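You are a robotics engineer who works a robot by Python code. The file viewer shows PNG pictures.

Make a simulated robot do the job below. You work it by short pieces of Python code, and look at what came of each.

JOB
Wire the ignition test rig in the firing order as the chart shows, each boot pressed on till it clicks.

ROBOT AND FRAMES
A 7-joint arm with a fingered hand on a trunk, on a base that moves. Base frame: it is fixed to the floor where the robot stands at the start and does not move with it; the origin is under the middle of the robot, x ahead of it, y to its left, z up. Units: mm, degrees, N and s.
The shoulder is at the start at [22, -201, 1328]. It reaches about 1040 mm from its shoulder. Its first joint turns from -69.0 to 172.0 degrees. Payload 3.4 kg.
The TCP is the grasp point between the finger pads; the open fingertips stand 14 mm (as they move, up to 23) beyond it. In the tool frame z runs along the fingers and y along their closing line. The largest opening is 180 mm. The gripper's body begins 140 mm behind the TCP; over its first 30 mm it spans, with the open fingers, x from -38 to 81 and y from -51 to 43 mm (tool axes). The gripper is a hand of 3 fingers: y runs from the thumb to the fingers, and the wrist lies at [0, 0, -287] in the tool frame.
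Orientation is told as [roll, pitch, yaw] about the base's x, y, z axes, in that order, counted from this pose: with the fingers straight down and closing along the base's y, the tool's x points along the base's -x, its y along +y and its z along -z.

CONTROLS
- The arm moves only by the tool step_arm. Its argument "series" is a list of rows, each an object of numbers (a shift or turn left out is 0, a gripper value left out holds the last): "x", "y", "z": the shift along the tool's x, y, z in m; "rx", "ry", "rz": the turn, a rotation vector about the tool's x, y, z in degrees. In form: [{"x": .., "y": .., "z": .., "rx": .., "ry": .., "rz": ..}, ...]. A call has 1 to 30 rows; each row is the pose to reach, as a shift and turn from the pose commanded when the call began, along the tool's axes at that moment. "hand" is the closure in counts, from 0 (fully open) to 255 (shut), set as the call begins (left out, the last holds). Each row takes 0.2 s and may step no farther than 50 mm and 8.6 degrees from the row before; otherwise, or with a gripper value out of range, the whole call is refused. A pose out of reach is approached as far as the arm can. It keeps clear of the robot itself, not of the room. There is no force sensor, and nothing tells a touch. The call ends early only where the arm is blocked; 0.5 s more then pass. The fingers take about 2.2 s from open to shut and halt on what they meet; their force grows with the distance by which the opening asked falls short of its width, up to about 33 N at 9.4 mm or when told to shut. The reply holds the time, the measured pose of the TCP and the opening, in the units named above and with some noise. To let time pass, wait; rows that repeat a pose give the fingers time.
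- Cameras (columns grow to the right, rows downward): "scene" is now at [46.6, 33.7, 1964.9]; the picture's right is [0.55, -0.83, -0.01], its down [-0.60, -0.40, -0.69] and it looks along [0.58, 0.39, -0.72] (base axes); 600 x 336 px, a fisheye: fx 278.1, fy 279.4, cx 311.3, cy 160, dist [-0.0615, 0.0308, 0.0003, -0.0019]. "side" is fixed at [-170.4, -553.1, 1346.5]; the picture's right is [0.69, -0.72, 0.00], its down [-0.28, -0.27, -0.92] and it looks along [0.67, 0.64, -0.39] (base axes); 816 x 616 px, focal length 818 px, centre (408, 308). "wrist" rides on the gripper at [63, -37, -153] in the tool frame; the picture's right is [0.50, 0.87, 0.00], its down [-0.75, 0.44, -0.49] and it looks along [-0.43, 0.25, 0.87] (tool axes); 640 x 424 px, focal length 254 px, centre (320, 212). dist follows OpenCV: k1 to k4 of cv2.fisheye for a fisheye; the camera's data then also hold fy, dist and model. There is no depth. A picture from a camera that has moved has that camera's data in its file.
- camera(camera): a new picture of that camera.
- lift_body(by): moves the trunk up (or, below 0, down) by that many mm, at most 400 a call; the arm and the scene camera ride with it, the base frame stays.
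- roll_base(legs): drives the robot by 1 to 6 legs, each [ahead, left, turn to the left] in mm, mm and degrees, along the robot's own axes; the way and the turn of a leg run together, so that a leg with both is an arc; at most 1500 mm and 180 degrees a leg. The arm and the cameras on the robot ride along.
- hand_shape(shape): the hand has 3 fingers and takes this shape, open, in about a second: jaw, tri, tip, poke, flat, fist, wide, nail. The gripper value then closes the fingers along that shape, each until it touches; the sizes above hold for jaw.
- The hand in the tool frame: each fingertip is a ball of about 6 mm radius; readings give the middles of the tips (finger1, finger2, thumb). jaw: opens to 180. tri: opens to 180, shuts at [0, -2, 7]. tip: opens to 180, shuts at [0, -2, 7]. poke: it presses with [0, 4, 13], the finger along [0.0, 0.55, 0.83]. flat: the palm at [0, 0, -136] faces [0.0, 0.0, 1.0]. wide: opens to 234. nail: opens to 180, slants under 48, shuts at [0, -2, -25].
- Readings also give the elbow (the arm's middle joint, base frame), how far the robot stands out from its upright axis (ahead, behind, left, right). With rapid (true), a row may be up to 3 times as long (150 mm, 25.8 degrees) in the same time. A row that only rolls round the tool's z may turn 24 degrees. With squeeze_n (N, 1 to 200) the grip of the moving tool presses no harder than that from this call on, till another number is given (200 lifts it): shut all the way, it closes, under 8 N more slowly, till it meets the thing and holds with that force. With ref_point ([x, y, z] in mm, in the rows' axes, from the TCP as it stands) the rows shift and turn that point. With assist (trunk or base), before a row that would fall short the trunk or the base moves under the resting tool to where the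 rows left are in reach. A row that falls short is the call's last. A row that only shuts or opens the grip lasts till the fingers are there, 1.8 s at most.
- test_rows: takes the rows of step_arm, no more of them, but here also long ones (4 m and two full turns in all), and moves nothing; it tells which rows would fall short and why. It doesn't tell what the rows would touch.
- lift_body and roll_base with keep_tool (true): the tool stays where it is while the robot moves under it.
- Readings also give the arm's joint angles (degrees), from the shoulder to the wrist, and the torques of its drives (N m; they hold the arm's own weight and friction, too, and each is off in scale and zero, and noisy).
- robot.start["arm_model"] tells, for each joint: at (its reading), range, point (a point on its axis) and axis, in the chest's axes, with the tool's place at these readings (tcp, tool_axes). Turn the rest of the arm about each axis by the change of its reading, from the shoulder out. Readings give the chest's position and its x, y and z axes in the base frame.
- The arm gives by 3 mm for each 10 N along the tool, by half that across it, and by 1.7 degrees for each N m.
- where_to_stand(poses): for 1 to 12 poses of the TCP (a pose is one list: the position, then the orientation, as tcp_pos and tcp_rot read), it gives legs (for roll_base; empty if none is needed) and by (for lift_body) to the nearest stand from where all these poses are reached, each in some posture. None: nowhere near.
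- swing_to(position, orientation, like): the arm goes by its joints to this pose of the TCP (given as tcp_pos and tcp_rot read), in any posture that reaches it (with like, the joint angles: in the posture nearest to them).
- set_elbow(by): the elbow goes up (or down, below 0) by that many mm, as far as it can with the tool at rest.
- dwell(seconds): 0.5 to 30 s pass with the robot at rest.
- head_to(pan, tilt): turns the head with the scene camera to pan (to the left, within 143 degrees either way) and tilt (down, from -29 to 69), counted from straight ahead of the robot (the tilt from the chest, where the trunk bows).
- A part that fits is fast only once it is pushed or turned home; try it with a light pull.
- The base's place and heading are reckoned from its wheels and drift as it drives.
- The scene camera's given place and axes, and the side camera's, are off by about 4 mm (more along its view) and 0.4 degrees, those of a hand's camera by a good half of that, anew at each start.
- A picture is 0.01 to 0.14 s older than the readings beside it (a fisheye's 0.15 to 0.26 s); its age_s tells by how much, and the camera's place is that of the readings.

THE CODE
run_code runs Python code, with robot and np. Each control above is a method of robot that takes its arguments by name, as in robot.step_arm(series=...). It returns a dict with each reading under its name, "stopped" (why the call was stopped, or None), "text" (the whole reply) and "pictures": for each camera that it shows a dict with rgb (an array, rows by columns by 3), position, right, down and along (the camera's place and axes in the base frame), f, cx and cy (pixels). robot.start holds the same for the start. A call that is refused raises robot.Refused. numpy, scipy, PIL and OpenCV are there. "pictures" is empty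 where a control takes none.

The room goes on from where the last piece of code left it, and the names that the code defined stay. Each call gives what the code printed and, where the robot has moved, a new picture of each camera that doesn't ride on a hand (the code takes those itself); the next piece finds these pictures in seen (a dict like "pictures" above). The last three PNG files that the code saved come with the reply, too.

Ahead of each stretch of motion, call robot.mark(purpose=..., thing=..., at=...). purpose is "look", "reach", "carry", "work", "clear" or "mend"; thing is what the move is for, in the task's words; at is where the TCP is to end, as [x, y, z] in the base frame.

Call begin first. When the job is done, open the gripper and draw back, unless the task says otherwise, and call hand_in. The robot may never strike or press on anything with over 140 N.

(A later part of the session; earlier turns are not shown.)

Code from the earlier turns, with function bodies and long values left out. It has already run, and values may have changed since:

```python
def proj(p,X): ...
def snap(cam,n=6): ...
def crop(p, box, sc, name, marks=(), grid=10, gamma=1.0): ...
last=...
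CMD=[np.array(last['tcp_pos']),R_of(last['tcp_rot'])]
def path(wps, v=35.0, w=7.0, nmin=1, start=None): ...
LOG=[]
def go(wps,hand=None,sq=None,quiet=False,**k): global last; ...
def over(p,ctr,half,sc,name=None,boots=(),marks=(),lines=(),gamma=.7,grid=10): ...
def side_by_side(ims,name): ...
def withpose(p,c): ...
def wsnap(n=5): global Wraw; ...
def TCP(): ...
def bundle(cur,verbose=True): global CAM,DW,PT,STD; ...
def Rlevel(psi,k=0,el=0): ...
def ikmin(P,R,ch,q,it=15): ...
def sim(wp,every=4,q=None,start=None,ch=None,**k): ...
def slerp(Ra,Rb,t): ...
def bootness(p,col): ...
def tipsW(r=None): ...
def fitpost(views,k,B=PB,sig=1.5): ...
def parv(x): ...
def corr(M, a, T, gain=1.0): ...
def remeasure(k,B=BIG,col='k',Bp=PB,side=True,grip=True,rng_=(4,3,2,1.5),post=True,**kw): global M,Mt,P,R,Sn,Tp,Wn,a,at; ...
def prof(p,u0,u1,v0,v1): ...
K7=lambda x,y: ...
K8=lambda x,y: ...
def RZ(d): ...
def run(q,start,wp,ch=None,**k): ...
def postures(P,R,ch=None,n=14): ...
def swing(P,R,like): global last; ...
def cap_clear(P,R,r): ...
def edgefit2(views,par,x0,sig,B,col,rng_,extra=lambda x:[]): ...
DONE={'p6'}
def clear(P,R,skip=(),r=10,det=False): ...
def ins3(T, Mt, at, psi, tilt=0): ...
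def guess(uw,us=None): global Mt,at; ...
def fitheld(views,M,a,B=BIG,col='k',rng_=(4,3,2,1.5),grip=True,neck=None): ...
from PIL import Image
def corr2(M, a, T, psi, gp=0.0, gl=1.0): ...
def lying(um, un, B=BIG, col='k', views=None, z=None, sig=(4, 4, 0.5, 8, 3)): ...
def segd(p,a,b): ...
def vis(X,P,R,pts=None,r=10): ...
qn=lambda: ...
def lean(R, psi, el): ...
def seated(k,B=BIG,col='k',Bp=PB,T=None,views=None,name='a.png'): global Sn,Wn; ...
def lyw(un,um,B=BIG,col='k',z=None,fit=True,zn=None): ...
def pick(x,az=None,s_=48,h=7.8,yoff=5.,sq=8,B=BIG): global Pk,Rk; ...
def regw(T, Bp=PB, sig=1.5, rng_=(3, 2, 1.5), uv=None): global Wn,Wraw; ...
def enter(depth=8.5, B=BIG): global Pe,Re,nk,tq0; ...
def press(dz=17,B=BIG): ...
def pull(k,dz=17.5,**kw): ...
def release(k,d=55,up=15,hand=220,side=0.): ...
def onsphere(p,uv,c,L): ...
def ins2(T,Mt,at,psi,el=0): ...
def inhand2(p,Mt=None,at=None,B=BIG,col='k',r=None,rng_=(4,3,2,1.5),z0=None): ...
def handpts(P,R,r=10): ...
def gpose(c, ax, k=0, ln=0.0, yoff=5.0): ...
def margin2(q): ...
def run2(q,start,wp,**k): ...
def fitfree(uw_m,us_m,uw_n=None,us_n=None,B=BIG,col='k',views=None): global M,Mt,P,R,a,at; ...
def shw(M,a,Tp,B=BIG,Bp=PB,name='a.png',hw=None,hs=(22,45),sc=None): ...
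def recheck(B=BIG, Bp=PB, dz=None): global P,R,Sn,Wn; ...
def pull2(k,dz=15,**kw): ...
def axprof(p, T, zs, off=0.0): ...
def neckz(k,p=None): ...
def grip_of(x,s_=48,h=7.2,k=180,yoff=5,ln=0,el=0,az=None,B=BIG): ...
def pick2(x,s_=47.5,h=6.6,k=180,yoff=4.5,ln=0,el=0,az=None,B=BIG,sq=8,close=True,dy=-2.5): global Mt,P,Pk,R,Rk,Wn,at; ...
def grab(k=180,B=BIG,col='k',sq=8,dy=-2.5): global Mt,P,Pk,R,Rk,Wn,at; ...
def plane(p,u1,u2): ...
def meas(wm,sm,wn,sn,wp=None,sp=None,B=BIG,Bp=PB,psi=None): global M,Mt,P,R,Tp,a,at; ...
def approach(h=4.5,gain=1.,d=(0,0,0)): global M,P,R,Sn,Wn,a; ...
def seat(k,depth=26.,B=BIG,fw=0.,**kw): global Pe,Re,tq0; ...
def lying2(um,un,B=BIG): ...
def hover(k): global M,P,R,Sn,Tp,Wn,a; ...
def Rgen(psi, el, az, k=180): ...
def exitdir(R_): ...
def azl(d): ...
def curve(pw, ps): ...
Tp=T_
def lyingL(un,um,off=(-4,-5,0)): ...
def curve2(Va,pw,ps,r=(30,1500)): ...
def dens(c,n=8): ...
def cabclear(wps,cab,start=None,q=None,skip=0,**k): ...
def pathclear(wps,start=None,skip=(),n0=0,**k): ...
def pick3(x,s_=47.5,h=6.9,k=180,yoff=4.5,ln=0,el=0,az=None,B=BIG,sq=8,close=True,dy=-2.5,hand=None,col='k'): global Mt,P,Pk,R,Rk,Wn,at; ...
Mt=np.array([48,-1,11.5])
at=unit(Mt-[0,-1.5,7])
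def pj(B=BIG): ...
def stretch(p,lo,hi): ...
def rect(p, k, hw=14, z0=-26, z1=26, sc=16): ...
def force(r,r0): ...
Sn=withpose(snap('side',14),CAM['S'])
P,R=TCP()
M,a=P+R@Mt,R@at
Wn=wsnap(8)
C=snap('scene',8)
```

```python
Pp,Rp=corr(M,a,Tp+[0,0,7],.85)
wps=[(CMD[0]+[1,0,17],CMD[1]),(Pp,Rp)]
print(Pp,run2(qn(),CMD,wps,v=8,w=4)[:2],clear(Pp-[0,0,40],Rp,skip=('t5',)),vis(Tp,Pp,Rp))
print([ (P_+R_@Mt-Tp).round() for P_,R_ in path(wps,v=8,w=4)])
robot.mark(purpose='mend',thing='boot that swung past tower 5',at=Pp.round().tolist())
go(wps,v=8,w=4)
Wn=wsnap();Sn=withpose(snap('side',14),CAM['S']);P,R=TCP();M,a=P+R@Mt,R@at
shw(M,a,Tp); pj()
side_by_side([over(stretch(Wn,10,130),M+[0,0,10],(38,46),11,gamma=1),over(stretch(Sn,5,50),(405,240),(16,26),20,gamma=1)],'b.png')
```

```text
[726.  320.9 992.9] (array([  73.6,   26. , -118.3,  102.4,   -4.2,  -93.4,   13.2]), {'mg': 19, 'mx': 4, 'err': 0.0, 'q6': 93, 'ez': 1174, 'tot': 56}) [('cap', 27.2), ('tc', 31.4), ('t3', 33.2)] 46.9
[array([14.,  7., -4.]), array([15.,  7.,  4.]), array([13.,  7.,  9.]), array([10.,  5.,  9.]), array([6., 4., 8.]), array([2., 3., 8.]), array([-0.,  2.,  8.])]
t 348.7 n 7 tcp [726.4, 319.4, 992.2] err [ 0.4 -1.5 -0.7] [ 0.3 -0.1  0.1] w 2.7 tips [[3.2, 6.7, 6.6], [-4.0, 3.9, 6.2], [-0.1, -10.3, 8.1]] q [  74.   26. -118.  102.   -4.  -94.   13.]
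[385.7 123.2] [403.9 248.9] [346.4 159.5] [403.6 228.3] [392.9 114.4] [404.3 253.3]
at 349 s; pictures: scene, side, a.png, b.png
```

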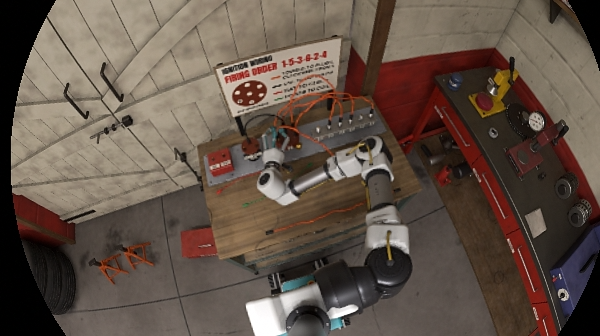

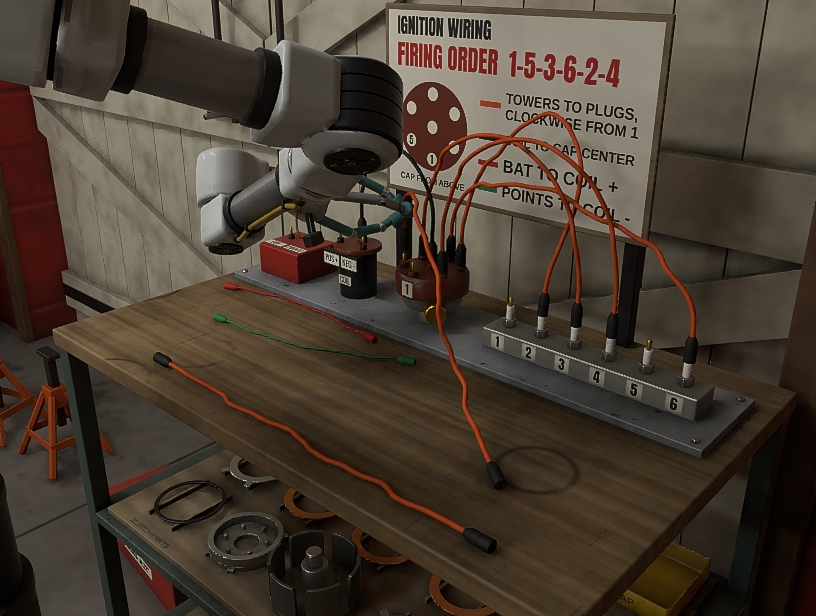

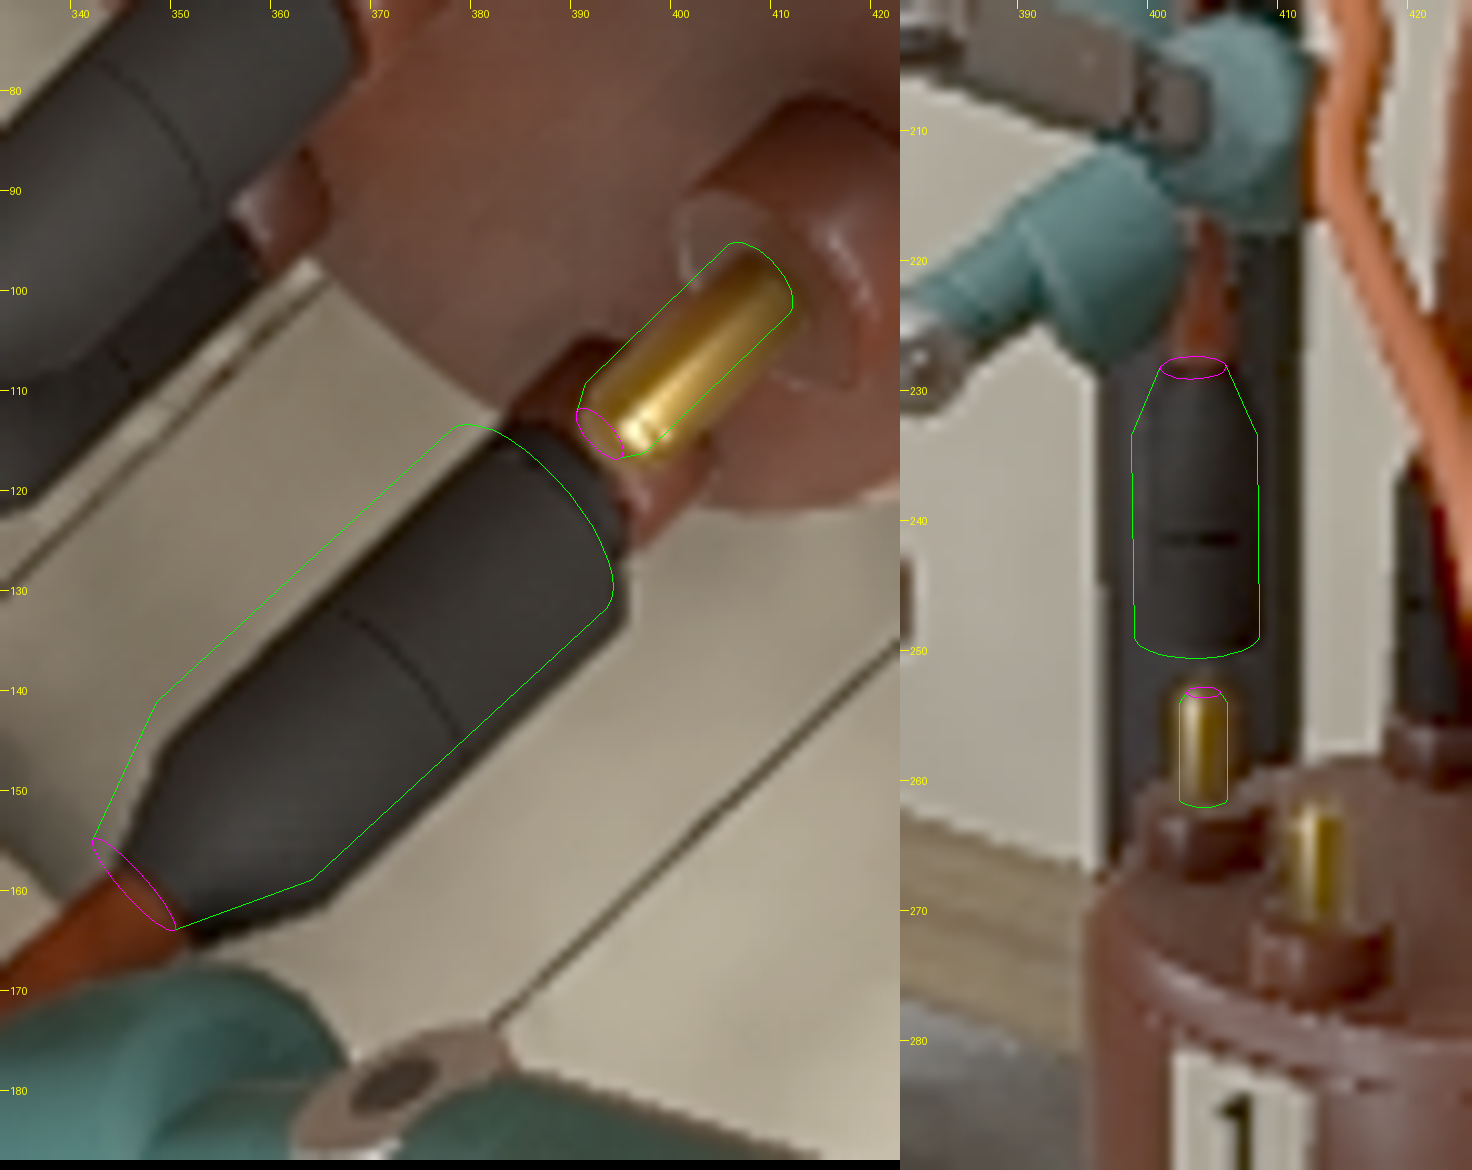

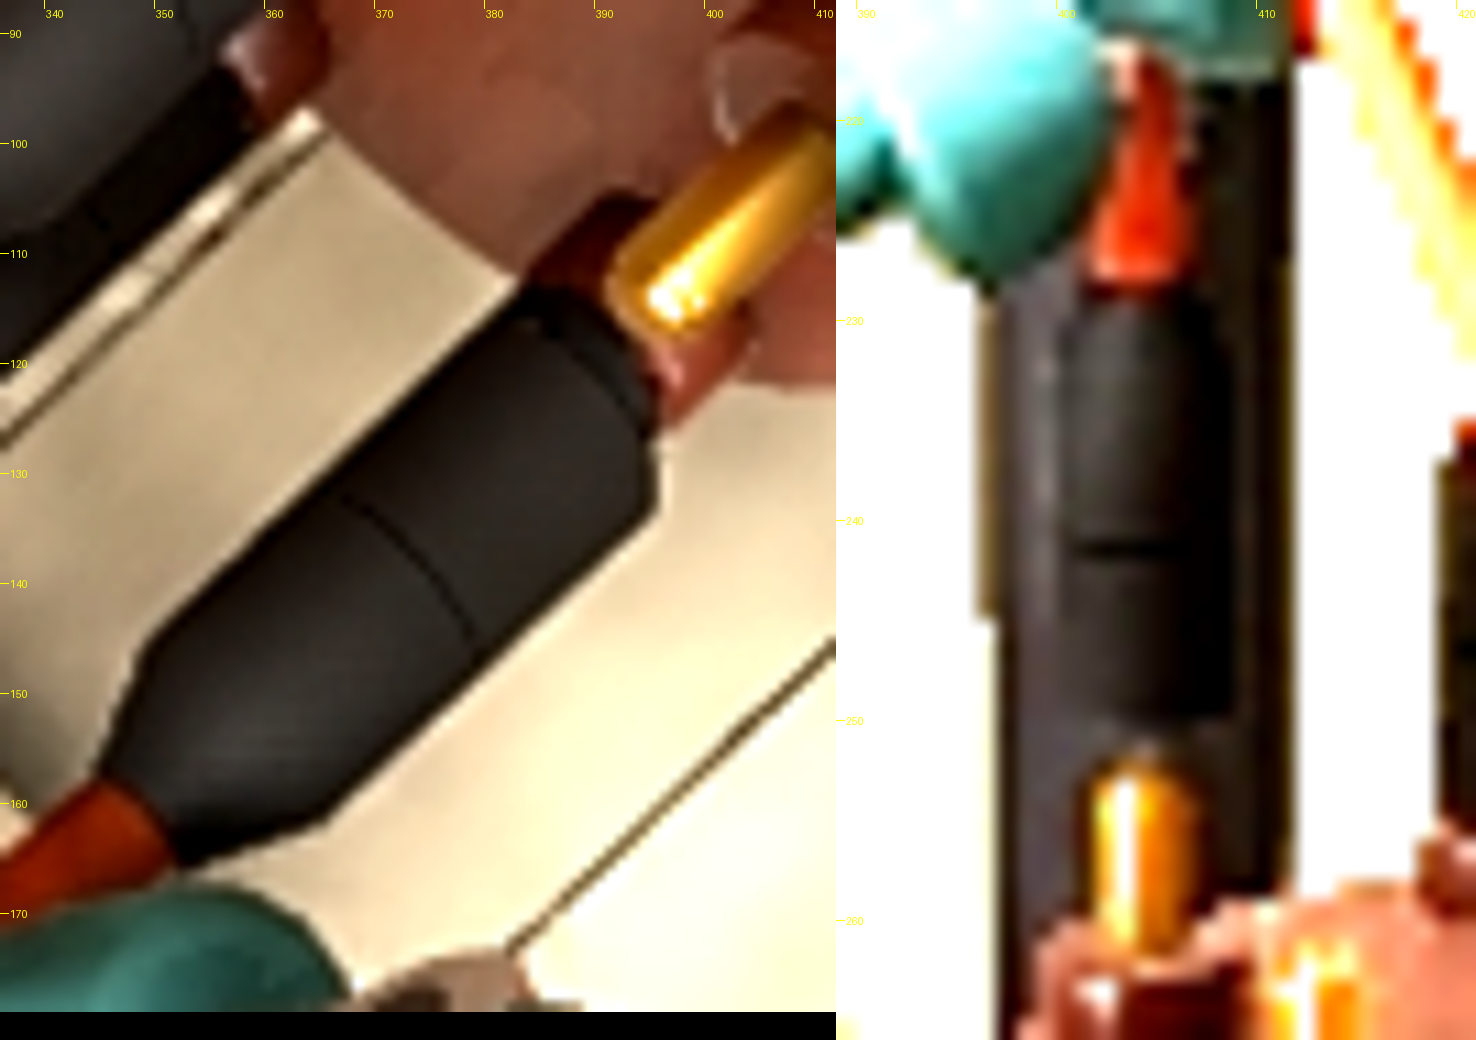

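```python
meas((387.9,125.2),(404.2,248.7),(348.4,161.8),(404.2,228.3),(393.8,114.7),(404.3,253.2))
```

```text
mouth-post [2.2 2.4 6.5] post [731.9 314.  921.7] res [array([-0.2,  0.2]), array([-0. ,  0.1])] [array([-0.2,  0.2]), array([-0. ,  0.1])] 
lean along/left [1.  1.6] tool mouth [55.9 18.7 26.9] neck [24.7  6.9 16.2]
at 349 s; pictures: a.png
```

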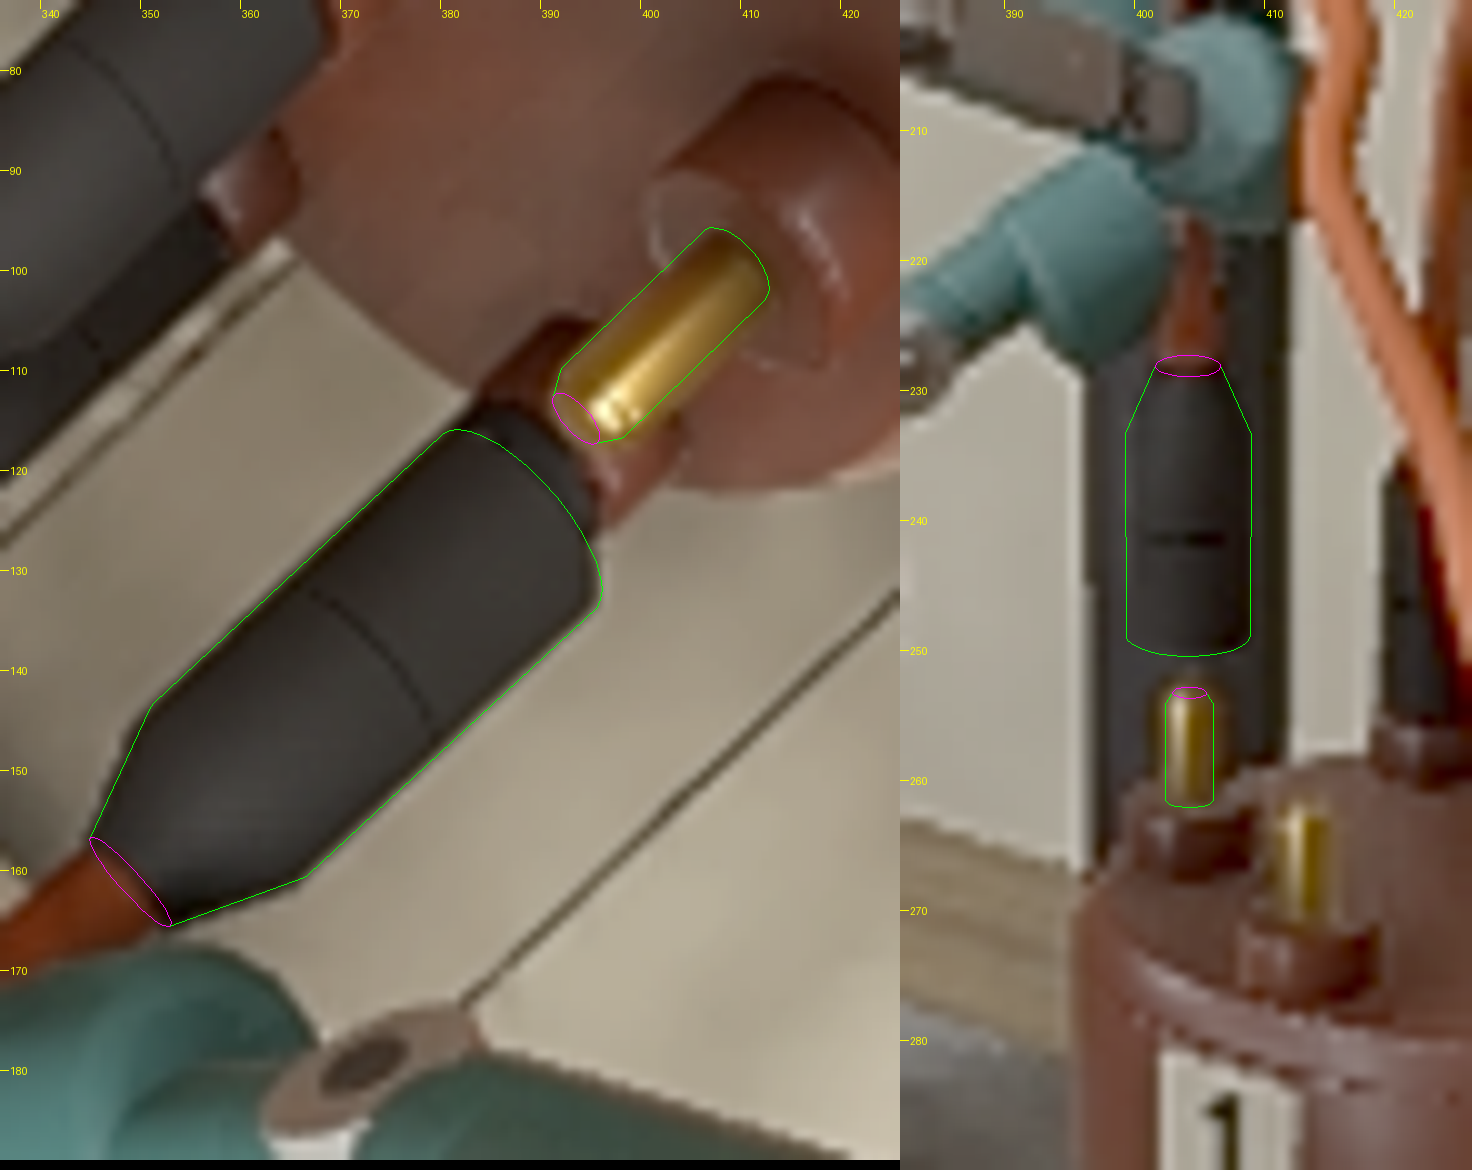

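```python
robot.mark(purpose='work',thing='press the boot onto tower 5',at=(CMD[0]+[-2,-2,-24]).round().tolist())
r0=last
enter(depth=11);recheck();print(force(last,r0))
side_by_side([rect(Wn,'t5',18,-26,50,12),rect(Sn,'t5',18,-26,50,12)],'b.png')
```

```text
t 350.8 n 6 tcp [724.4, 318.6, 976.9] err [ 0.2 -0.3  1.5] [ 0.3 -0.4 -0. ] w 2.7 tips [[3.2, 6.7, 6.6], [-4.0, 3.9, 6.2], [-0.1, -10.3, 8.1]] q [  72.   25. -119.  101.   -5.  -93.   14.]
mouth by hand - post [ 1.8  1.6 -8.1] actual-cmd [ 0.9 -0.4  2.4] dtorq [-3.8 -0.1 -2.3  0.   0.9  0.8  0.2]
[-0.4  0.6 -4.2]
at 351 s; pictures: scene, side, a.png, b.png
```

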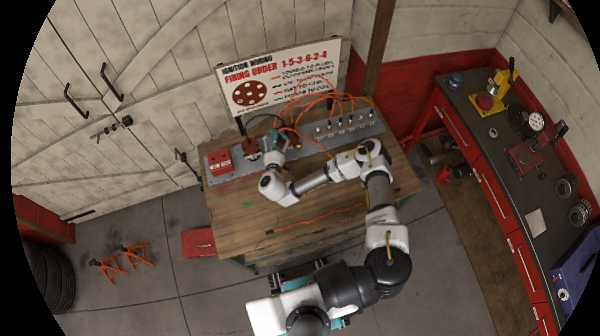

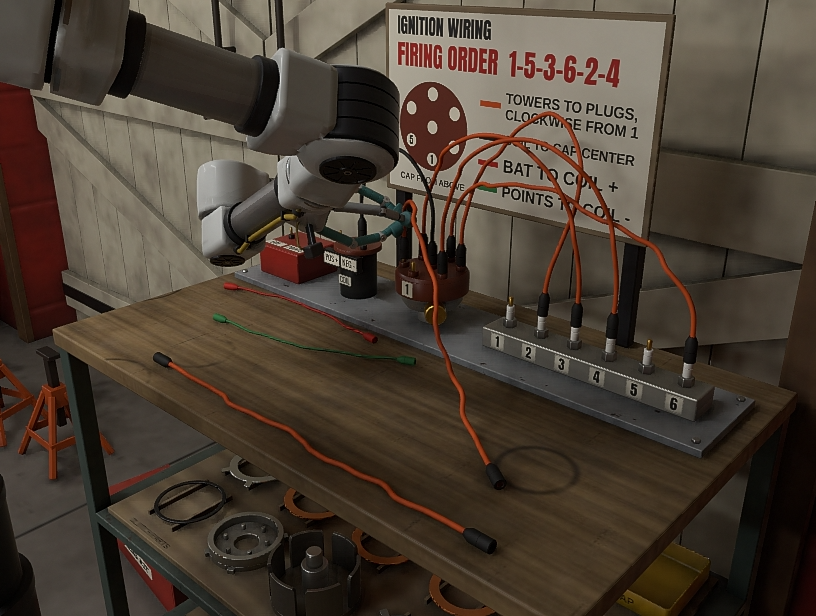

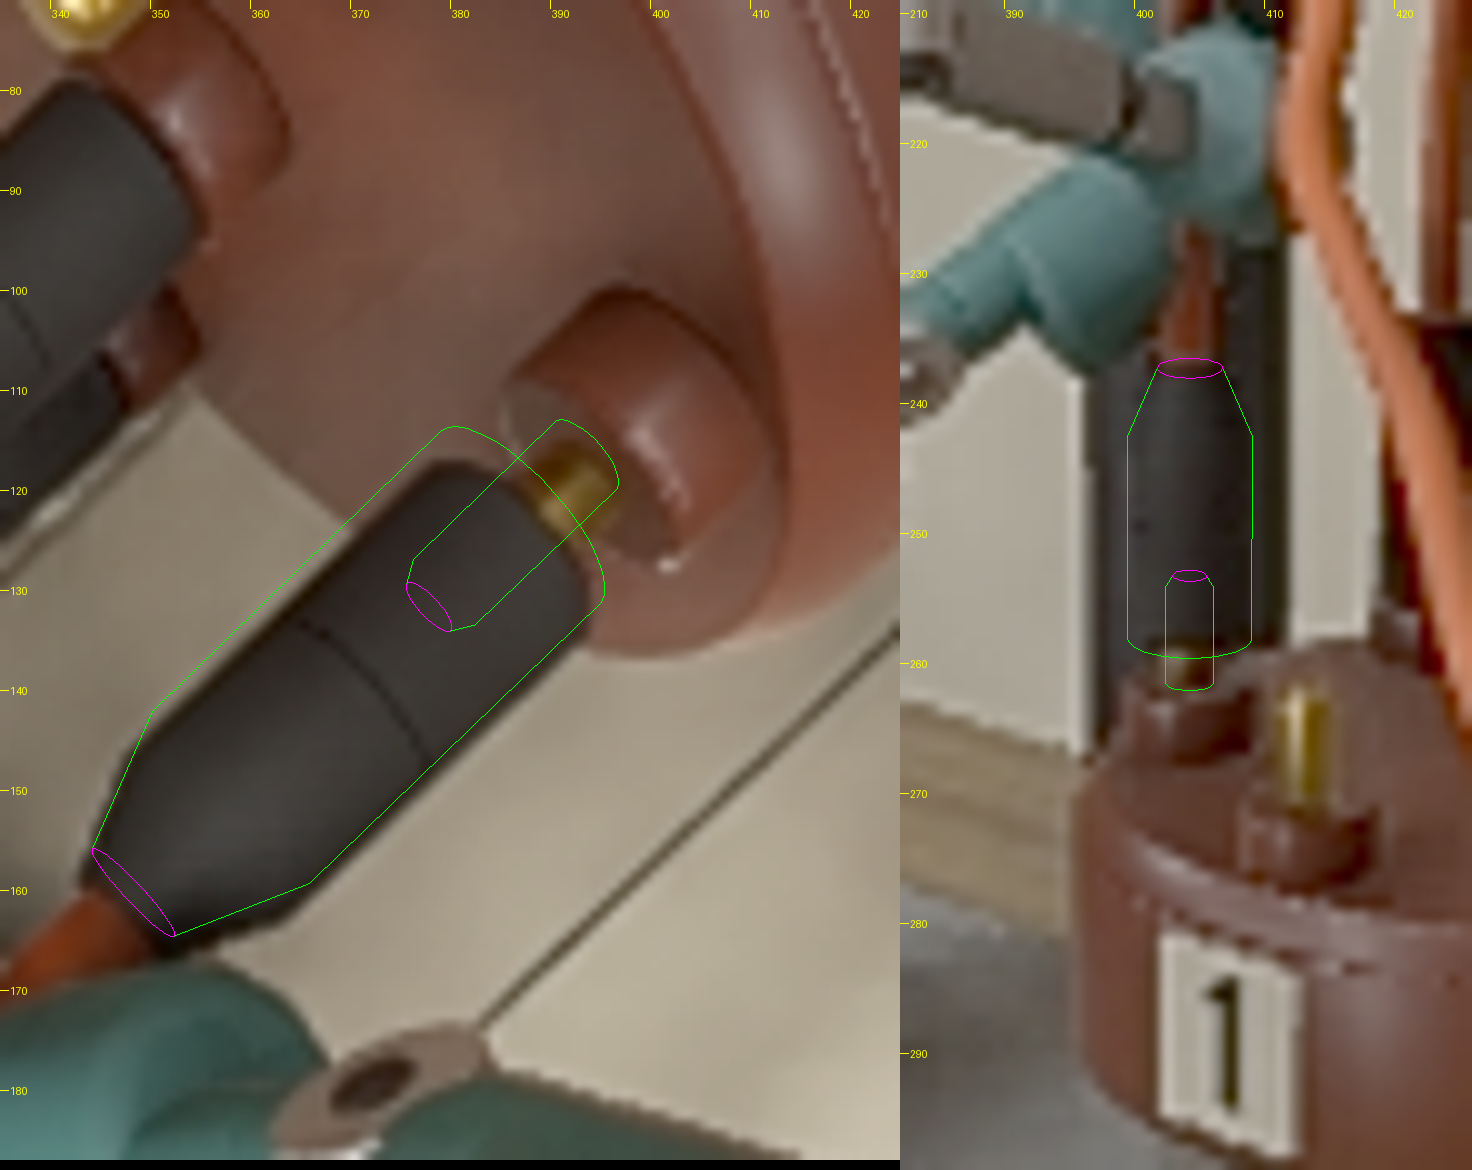

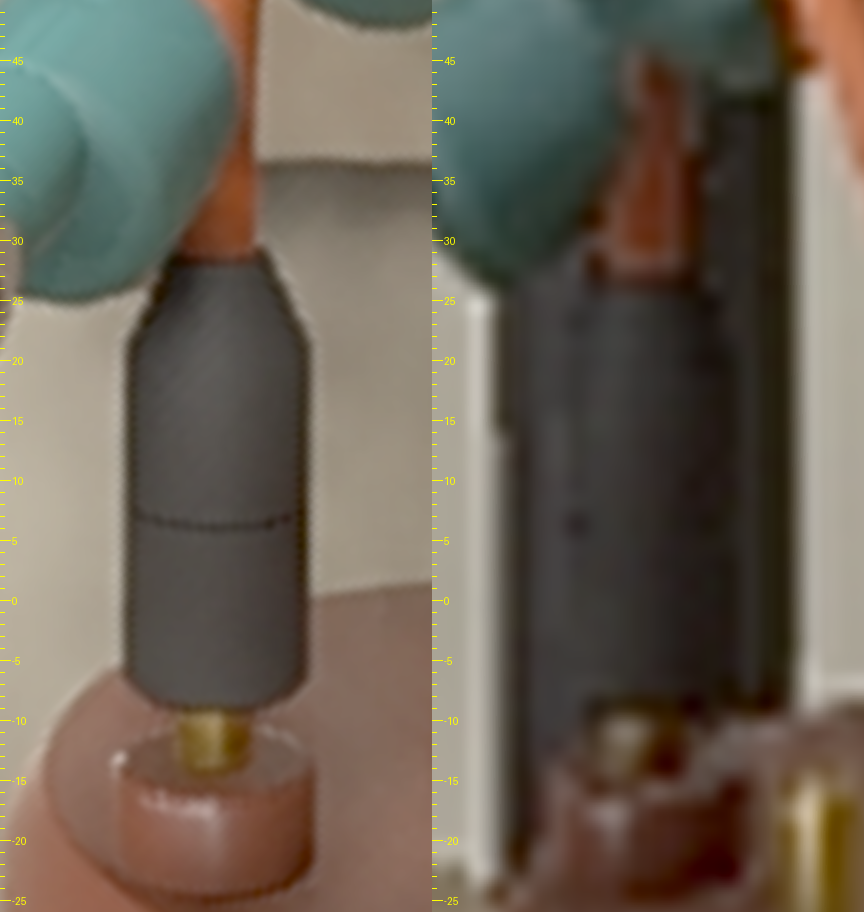

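```python
go([(CMD[0]+[0,0,-16],CMD[1])],v=3.5,nmin=5);F=force(last,r0)
Wn=wsnap(8);Sn=withpose(snap('side',8),CAM['S']);P,R=TCP();print(P-CMD[0],F)
side_by_side([rect(Wn,'t5',22,-26,50,12),rect(Wn,'t4',14,-26,50,12),rect(Sn,'t5',22,-26,50,12)],'b.png')
```

```text
t 352.8 n 6 tcp [723.8, 320.3, 965.8] err [-0.4  1.4  6.4] [-0.  -0.6  0.1] w 3.2 tips [[1.7, 5.5, 6.7], [-5.0, 1.4, 6.3], [-0.1, -11.4, 7.8]] q [  72.   24. -120.   99.   -6.  -93.   15.]
[-0.1 -2.1  6. ] [  1.2   0.6 -13.3]
at 353 s; pictures: scene, side, b.png
```

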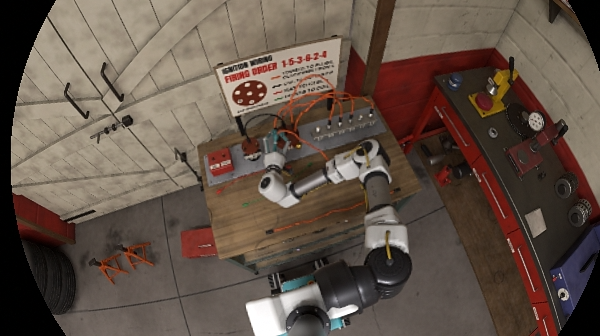

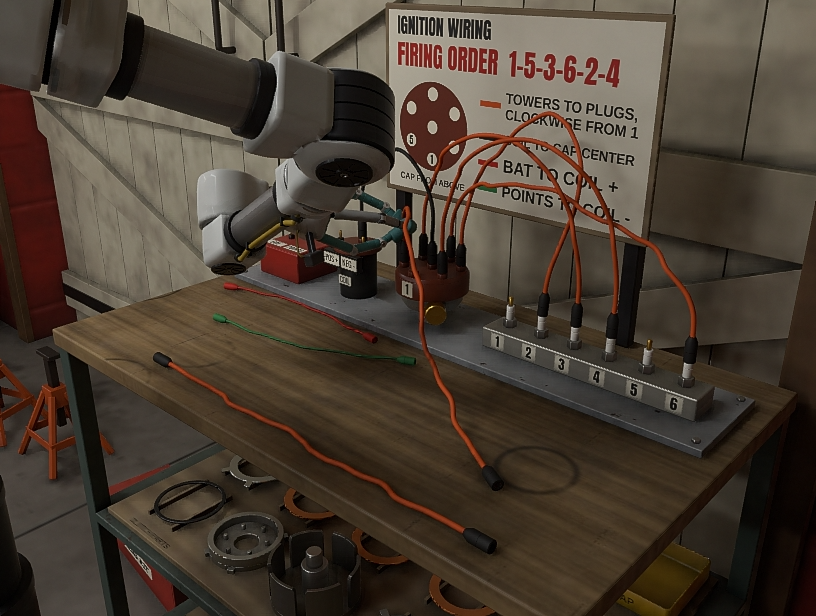

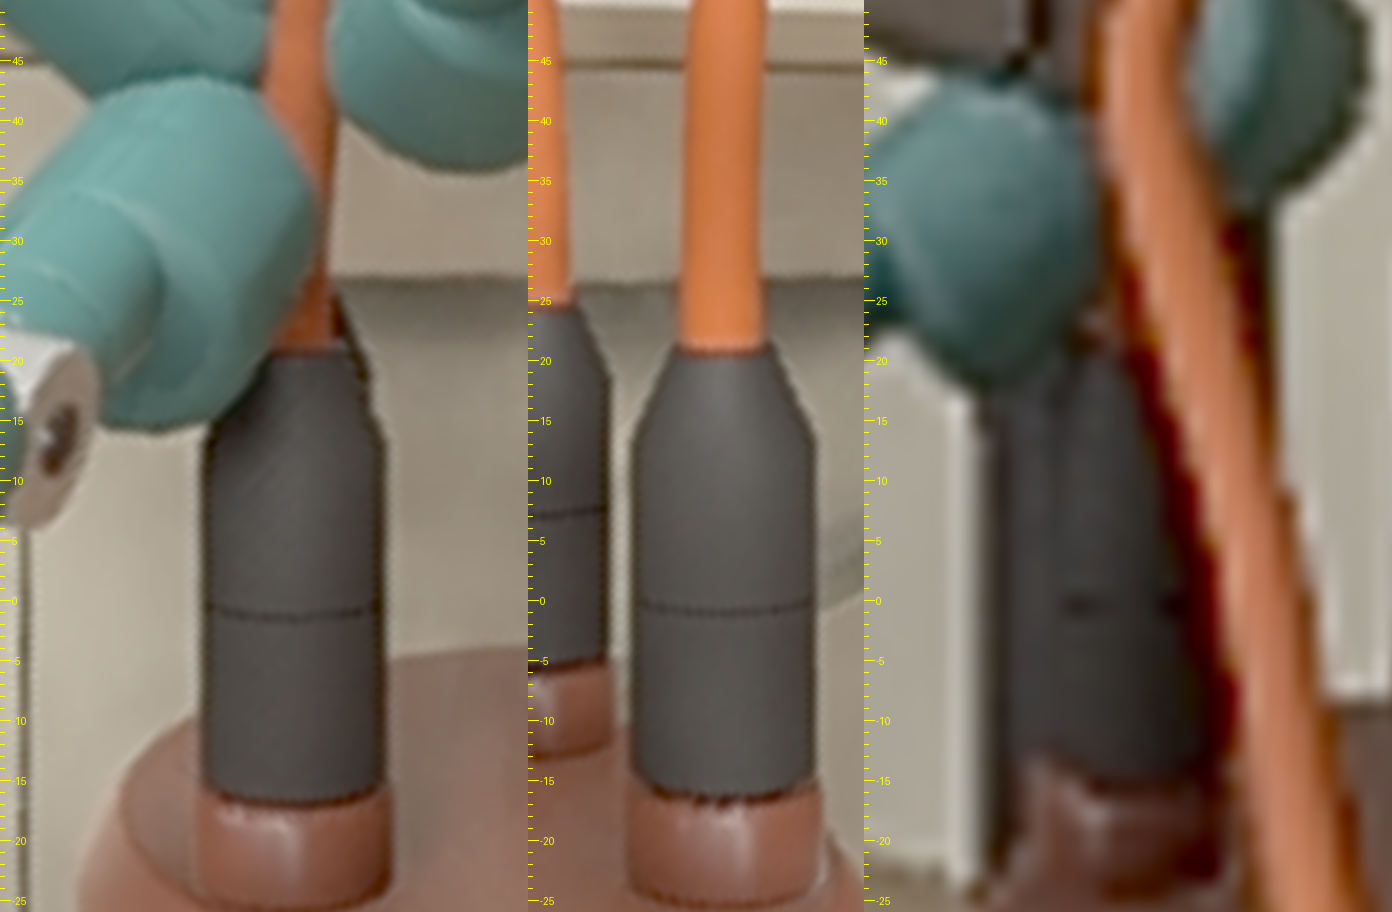

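```python
def tug(k,name,dz,ref='t4'):
    global Wn,Sn,P,R
    robot.mark(purpose='work',thing='light pull on the boot at '+name,at=(CMD[0]+[0,0,dz]).round().tolist())
    go([(CMD[0]+[0,0,dz],CMD[1])],v=6,nmin=3 if dz>5 else 2);F=force(last,r0)
    Wn=wsnap(8);Sn=withpose(snap('side',8),CAM['S']);P,R=TCP();print(P-CMD[0],'force',F)
    side_by_side([rect(Wn,k,22,-26,50,12),rect(Wn,ref,14,-26,50,12),rect(Sn,k,22,-26,50,12)],'b.png')
tug('t5','tower 5',13.5)
```

```text
t 354.5 n 4 tcp [725.0, 318.4, 970.3] err [ 0.8 -0.5 -2.6] [0.1 0.3 0.2] w 2.9 tips [[1.7, 5.5, 6.7], [-5.0, 2.5, 5.0], [-0.3, -9.7, 8.2]] q [  72.   25. -119.  100.   -5.  -93.   14.]
[-0.7 -0.9 -1.3] force [-0.3 -1.6  2.4]
at 355 s; pictures: scene, side, b.png
```

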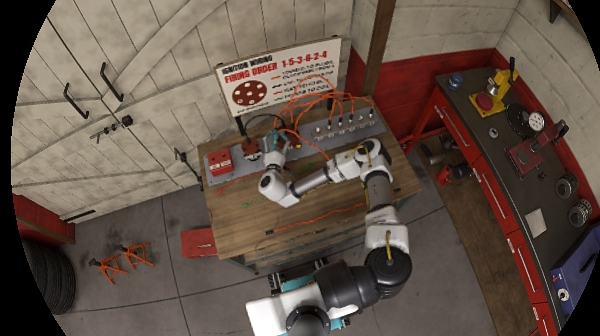

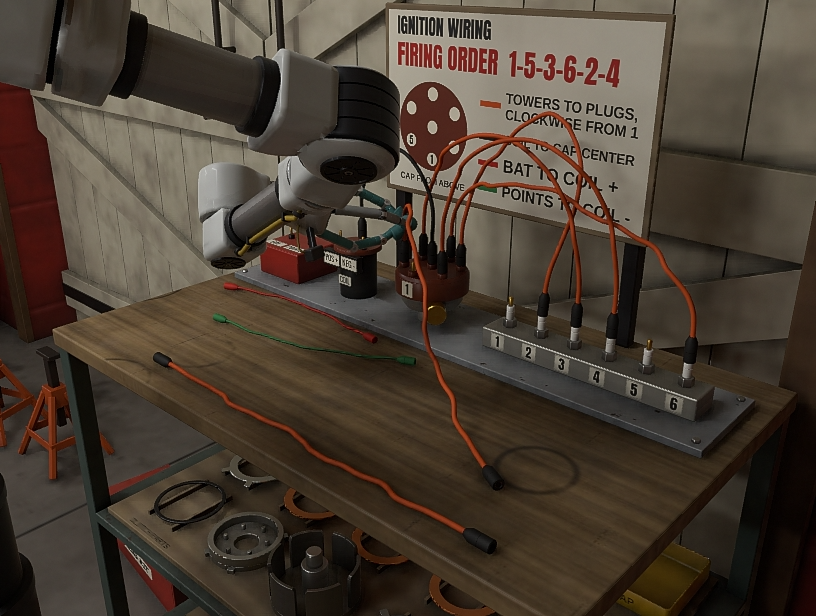

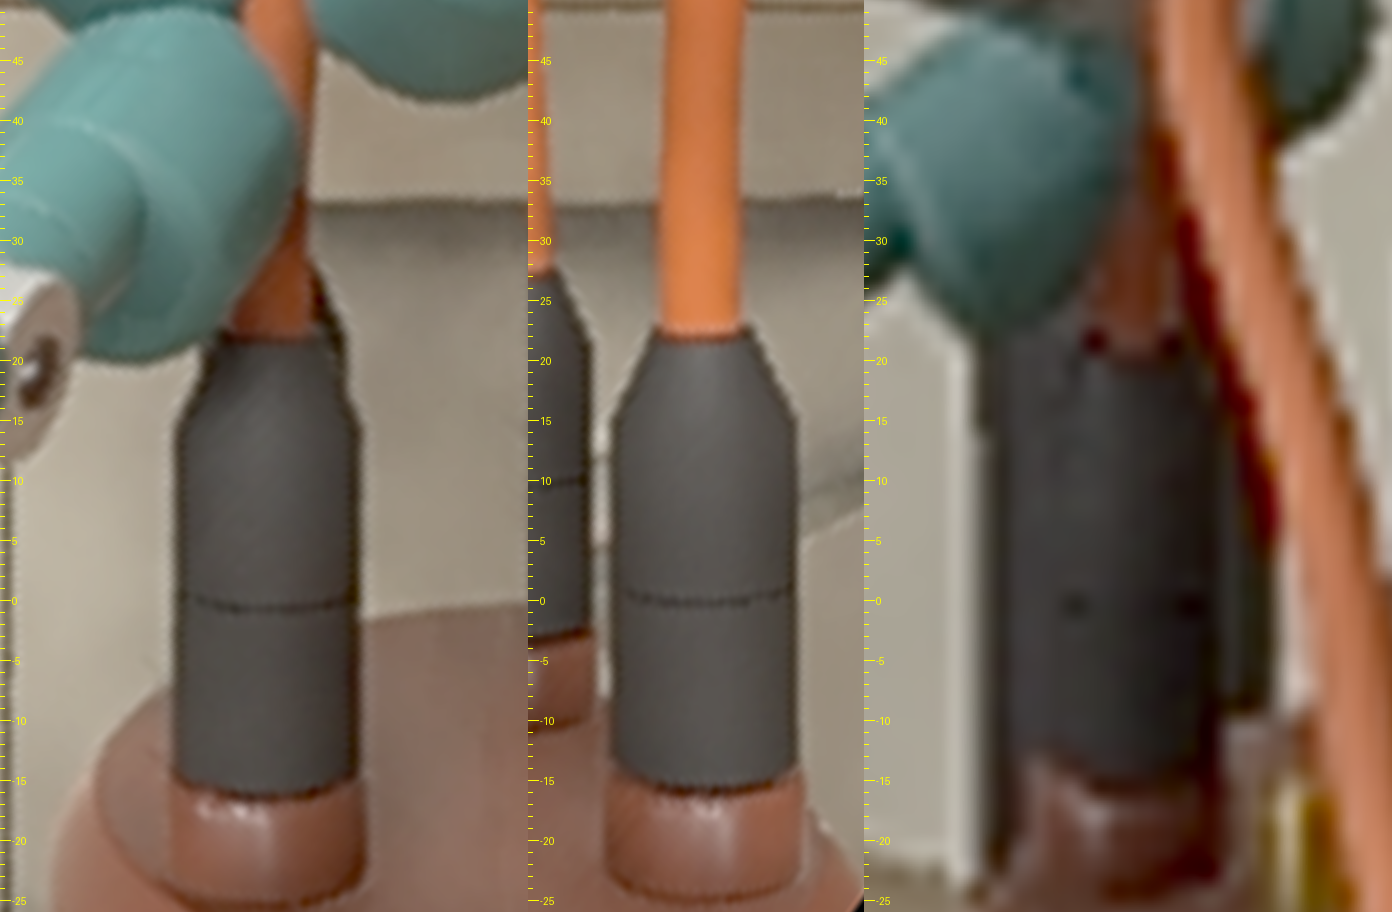

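```python
tug('t5','tower 5',2.3)
```

```text
t 355.0 n 2 tcp [725.1, 318.6, 970.8] err [ 0.9 -0.3 -4.4] [0.  0.3 0. ] w 2.9 tips [[1.7, 5.5, 6.7], [-5.0, 2.5, 5.0], [-0.3, -9.7, 8.2]] q [  72.   25. -119.  101.   -5.  -93.   14.]
[ 0.3 -1.6 -1.2] force [-1.8 -1.   5.1]
at 355 s; pictures: scene, side, b.png
```

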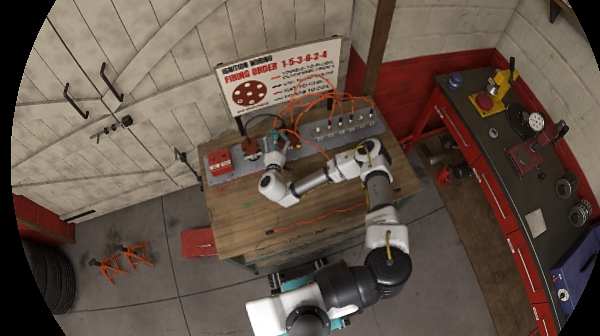

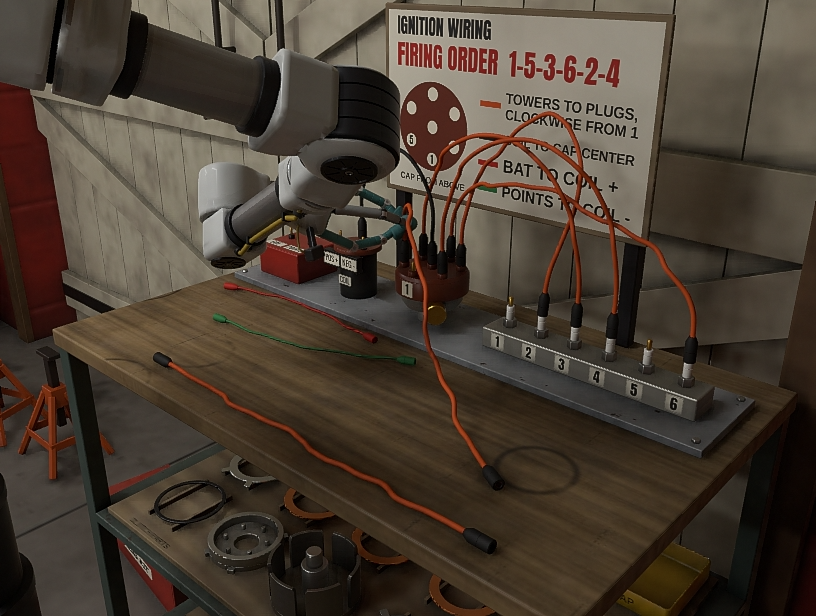

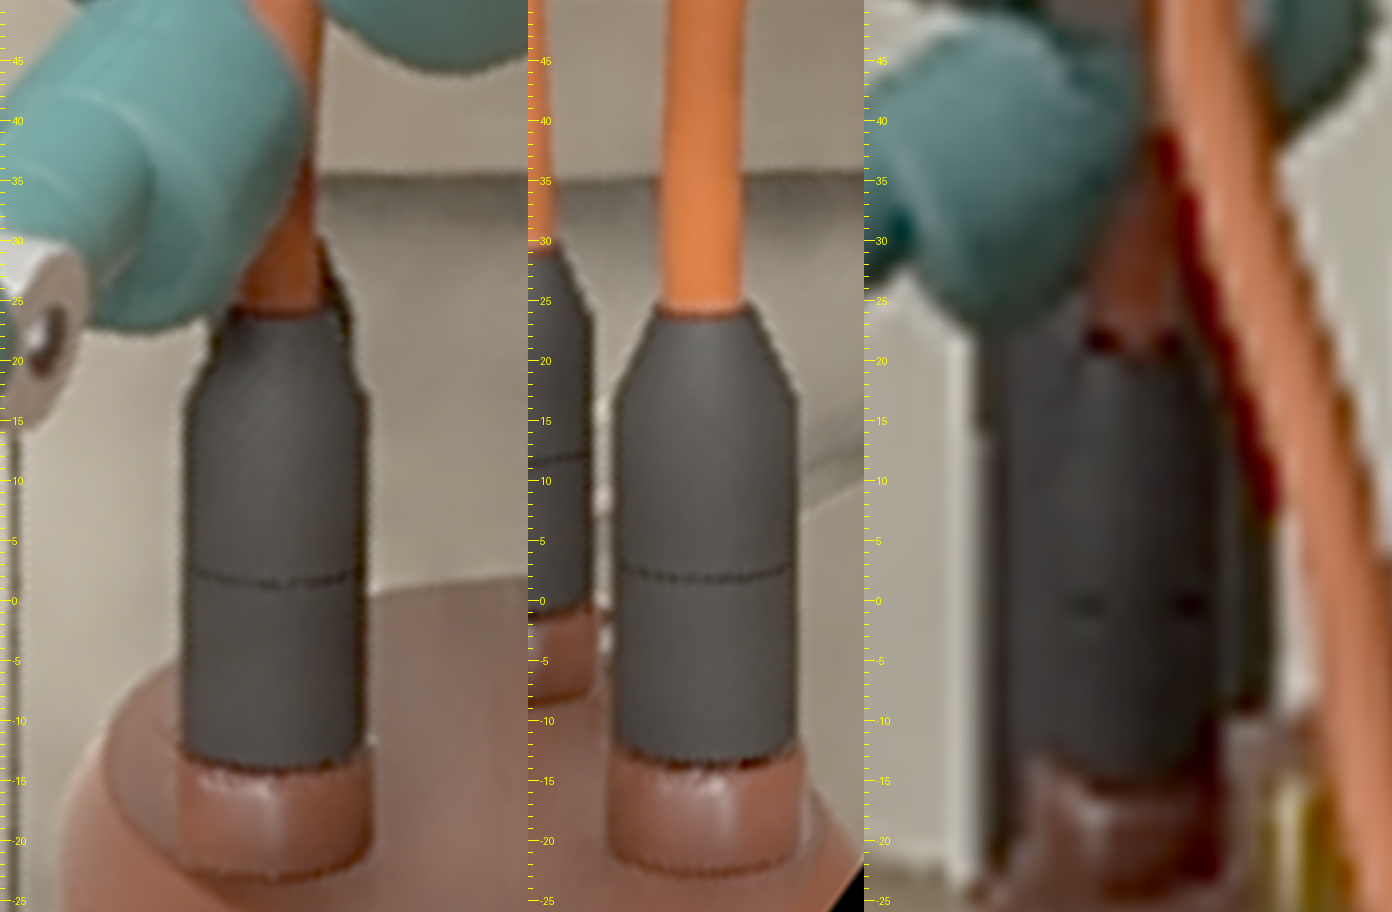

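```python
DONE.add('t5');Pr=CMD[0]-CMD[1][:,2]*55+[0,0,5]
robot.mark(purpose='clear',thing='lead at tower 5',at=Pr.round().tolist())
go([(CMD[0]-[0,0,3],CMD[1])],hand=220,nmin=3)
Wn=wsnap(5);Sn=withpose(snap('side',6),CAM['S'])
side_by_side([crop(Wn,(200,70,440,290),4,None,gamma=.7),crop(Sn,(350,185,450,295),8,None,gamma=.6)],'a.png')
```

```text
t 356.9 n 3 tcp [724.6, 319.1, 970.3] err [ 0.4  0.2 -1.9] [0.1 0.1 0.1] w 19.1 tips [[13.1, 8.8, 5.9], [-7.2, 5.2, 5.2], [0.0, -14.2, 6.1]] q [  72.   25. -119.  100.   -5.  -93.   14.]
at 357 s; pictures: scene, side, a.png
```

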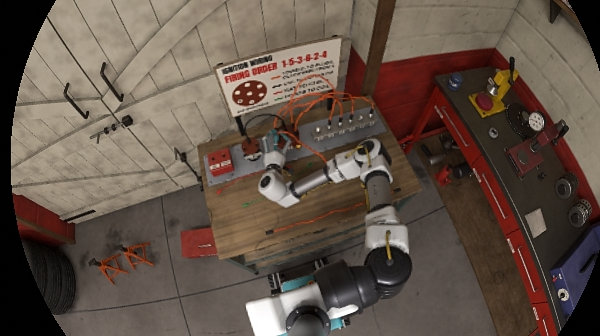

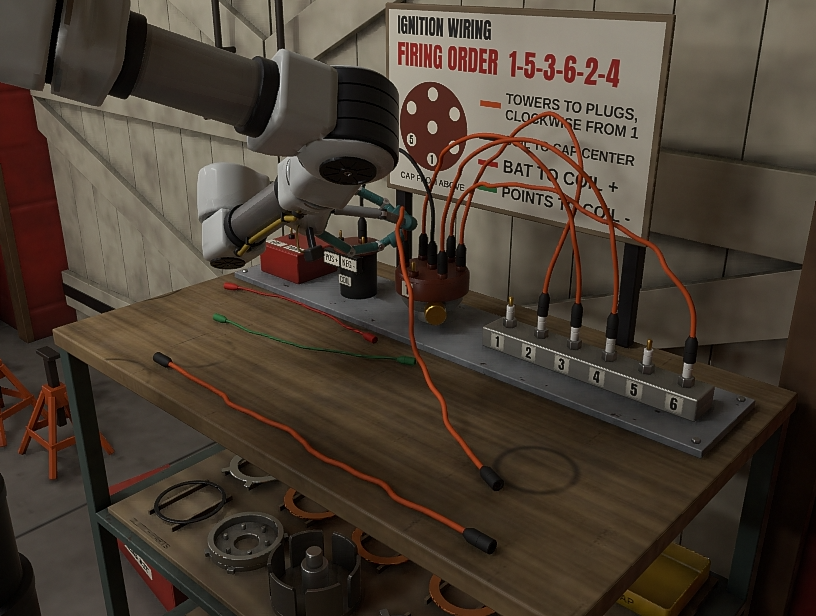

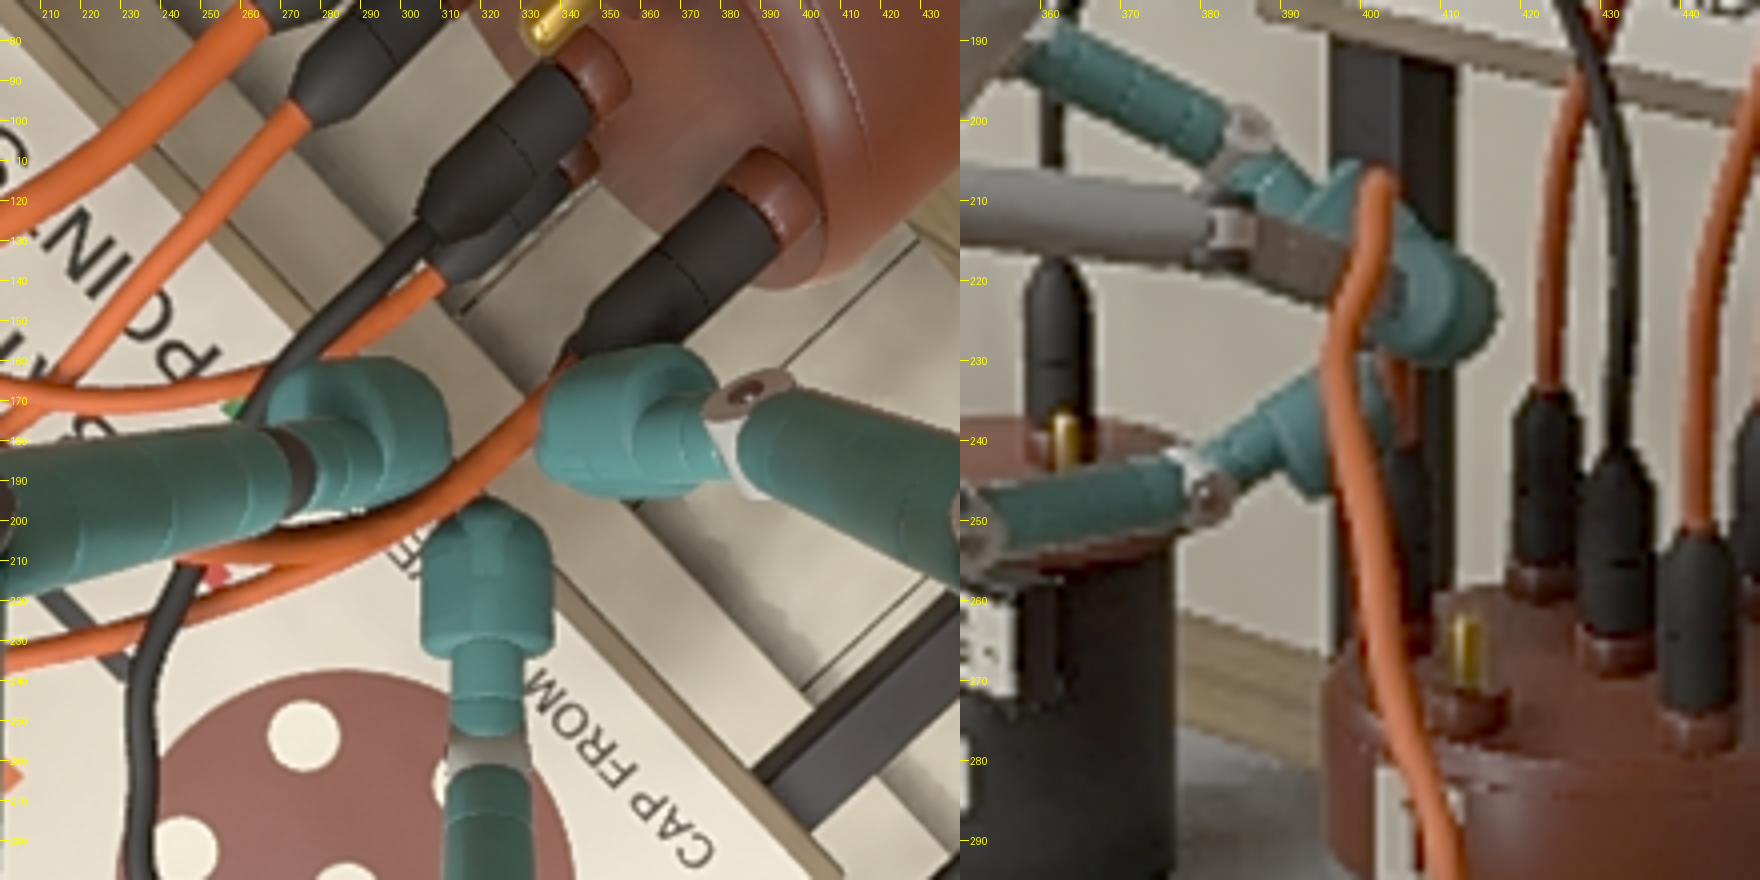

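```python
Pr=CMD[0]+[-62,22,-2]
robot.mark(purpose='clear',thing='lead at tower 5',at=Pr.round().tolist())
go([(CMD[0]+[-25,4,-3],CMD[1]),(Pr,CMD[1])],v=15,hand=216)
Wn=wsnap(6);Sn=withpose(snap('side',8),CAM['S']);print(neckz('t5'))
side_by_side([rect(Wn,'t5',18,-26,50,10),rect(Wn,'t4',14,-26,50,10),over(Sn,(490,478),(35,35),10,gamma=.7)],'a.png')
Image.fromarray(Wn['rgb']).resize((1280,848)).save('b.png')
```

```text
t 358.6 n 6 tcp [663.0, 341.8, 969.9] err [ 0.8  0.9 -0.3] [-0.   0.1 -0. ] w 29.2 tips [[16.8, 10.1, 7.4], [-17.5, 10.0, 6.9], [0.2, -19.4, 7.4]] q [  70.   23. -120.  108.   -6. -103.   15.]
12.0
at 359 s; pictures: scene, side, a.png, b.png
```

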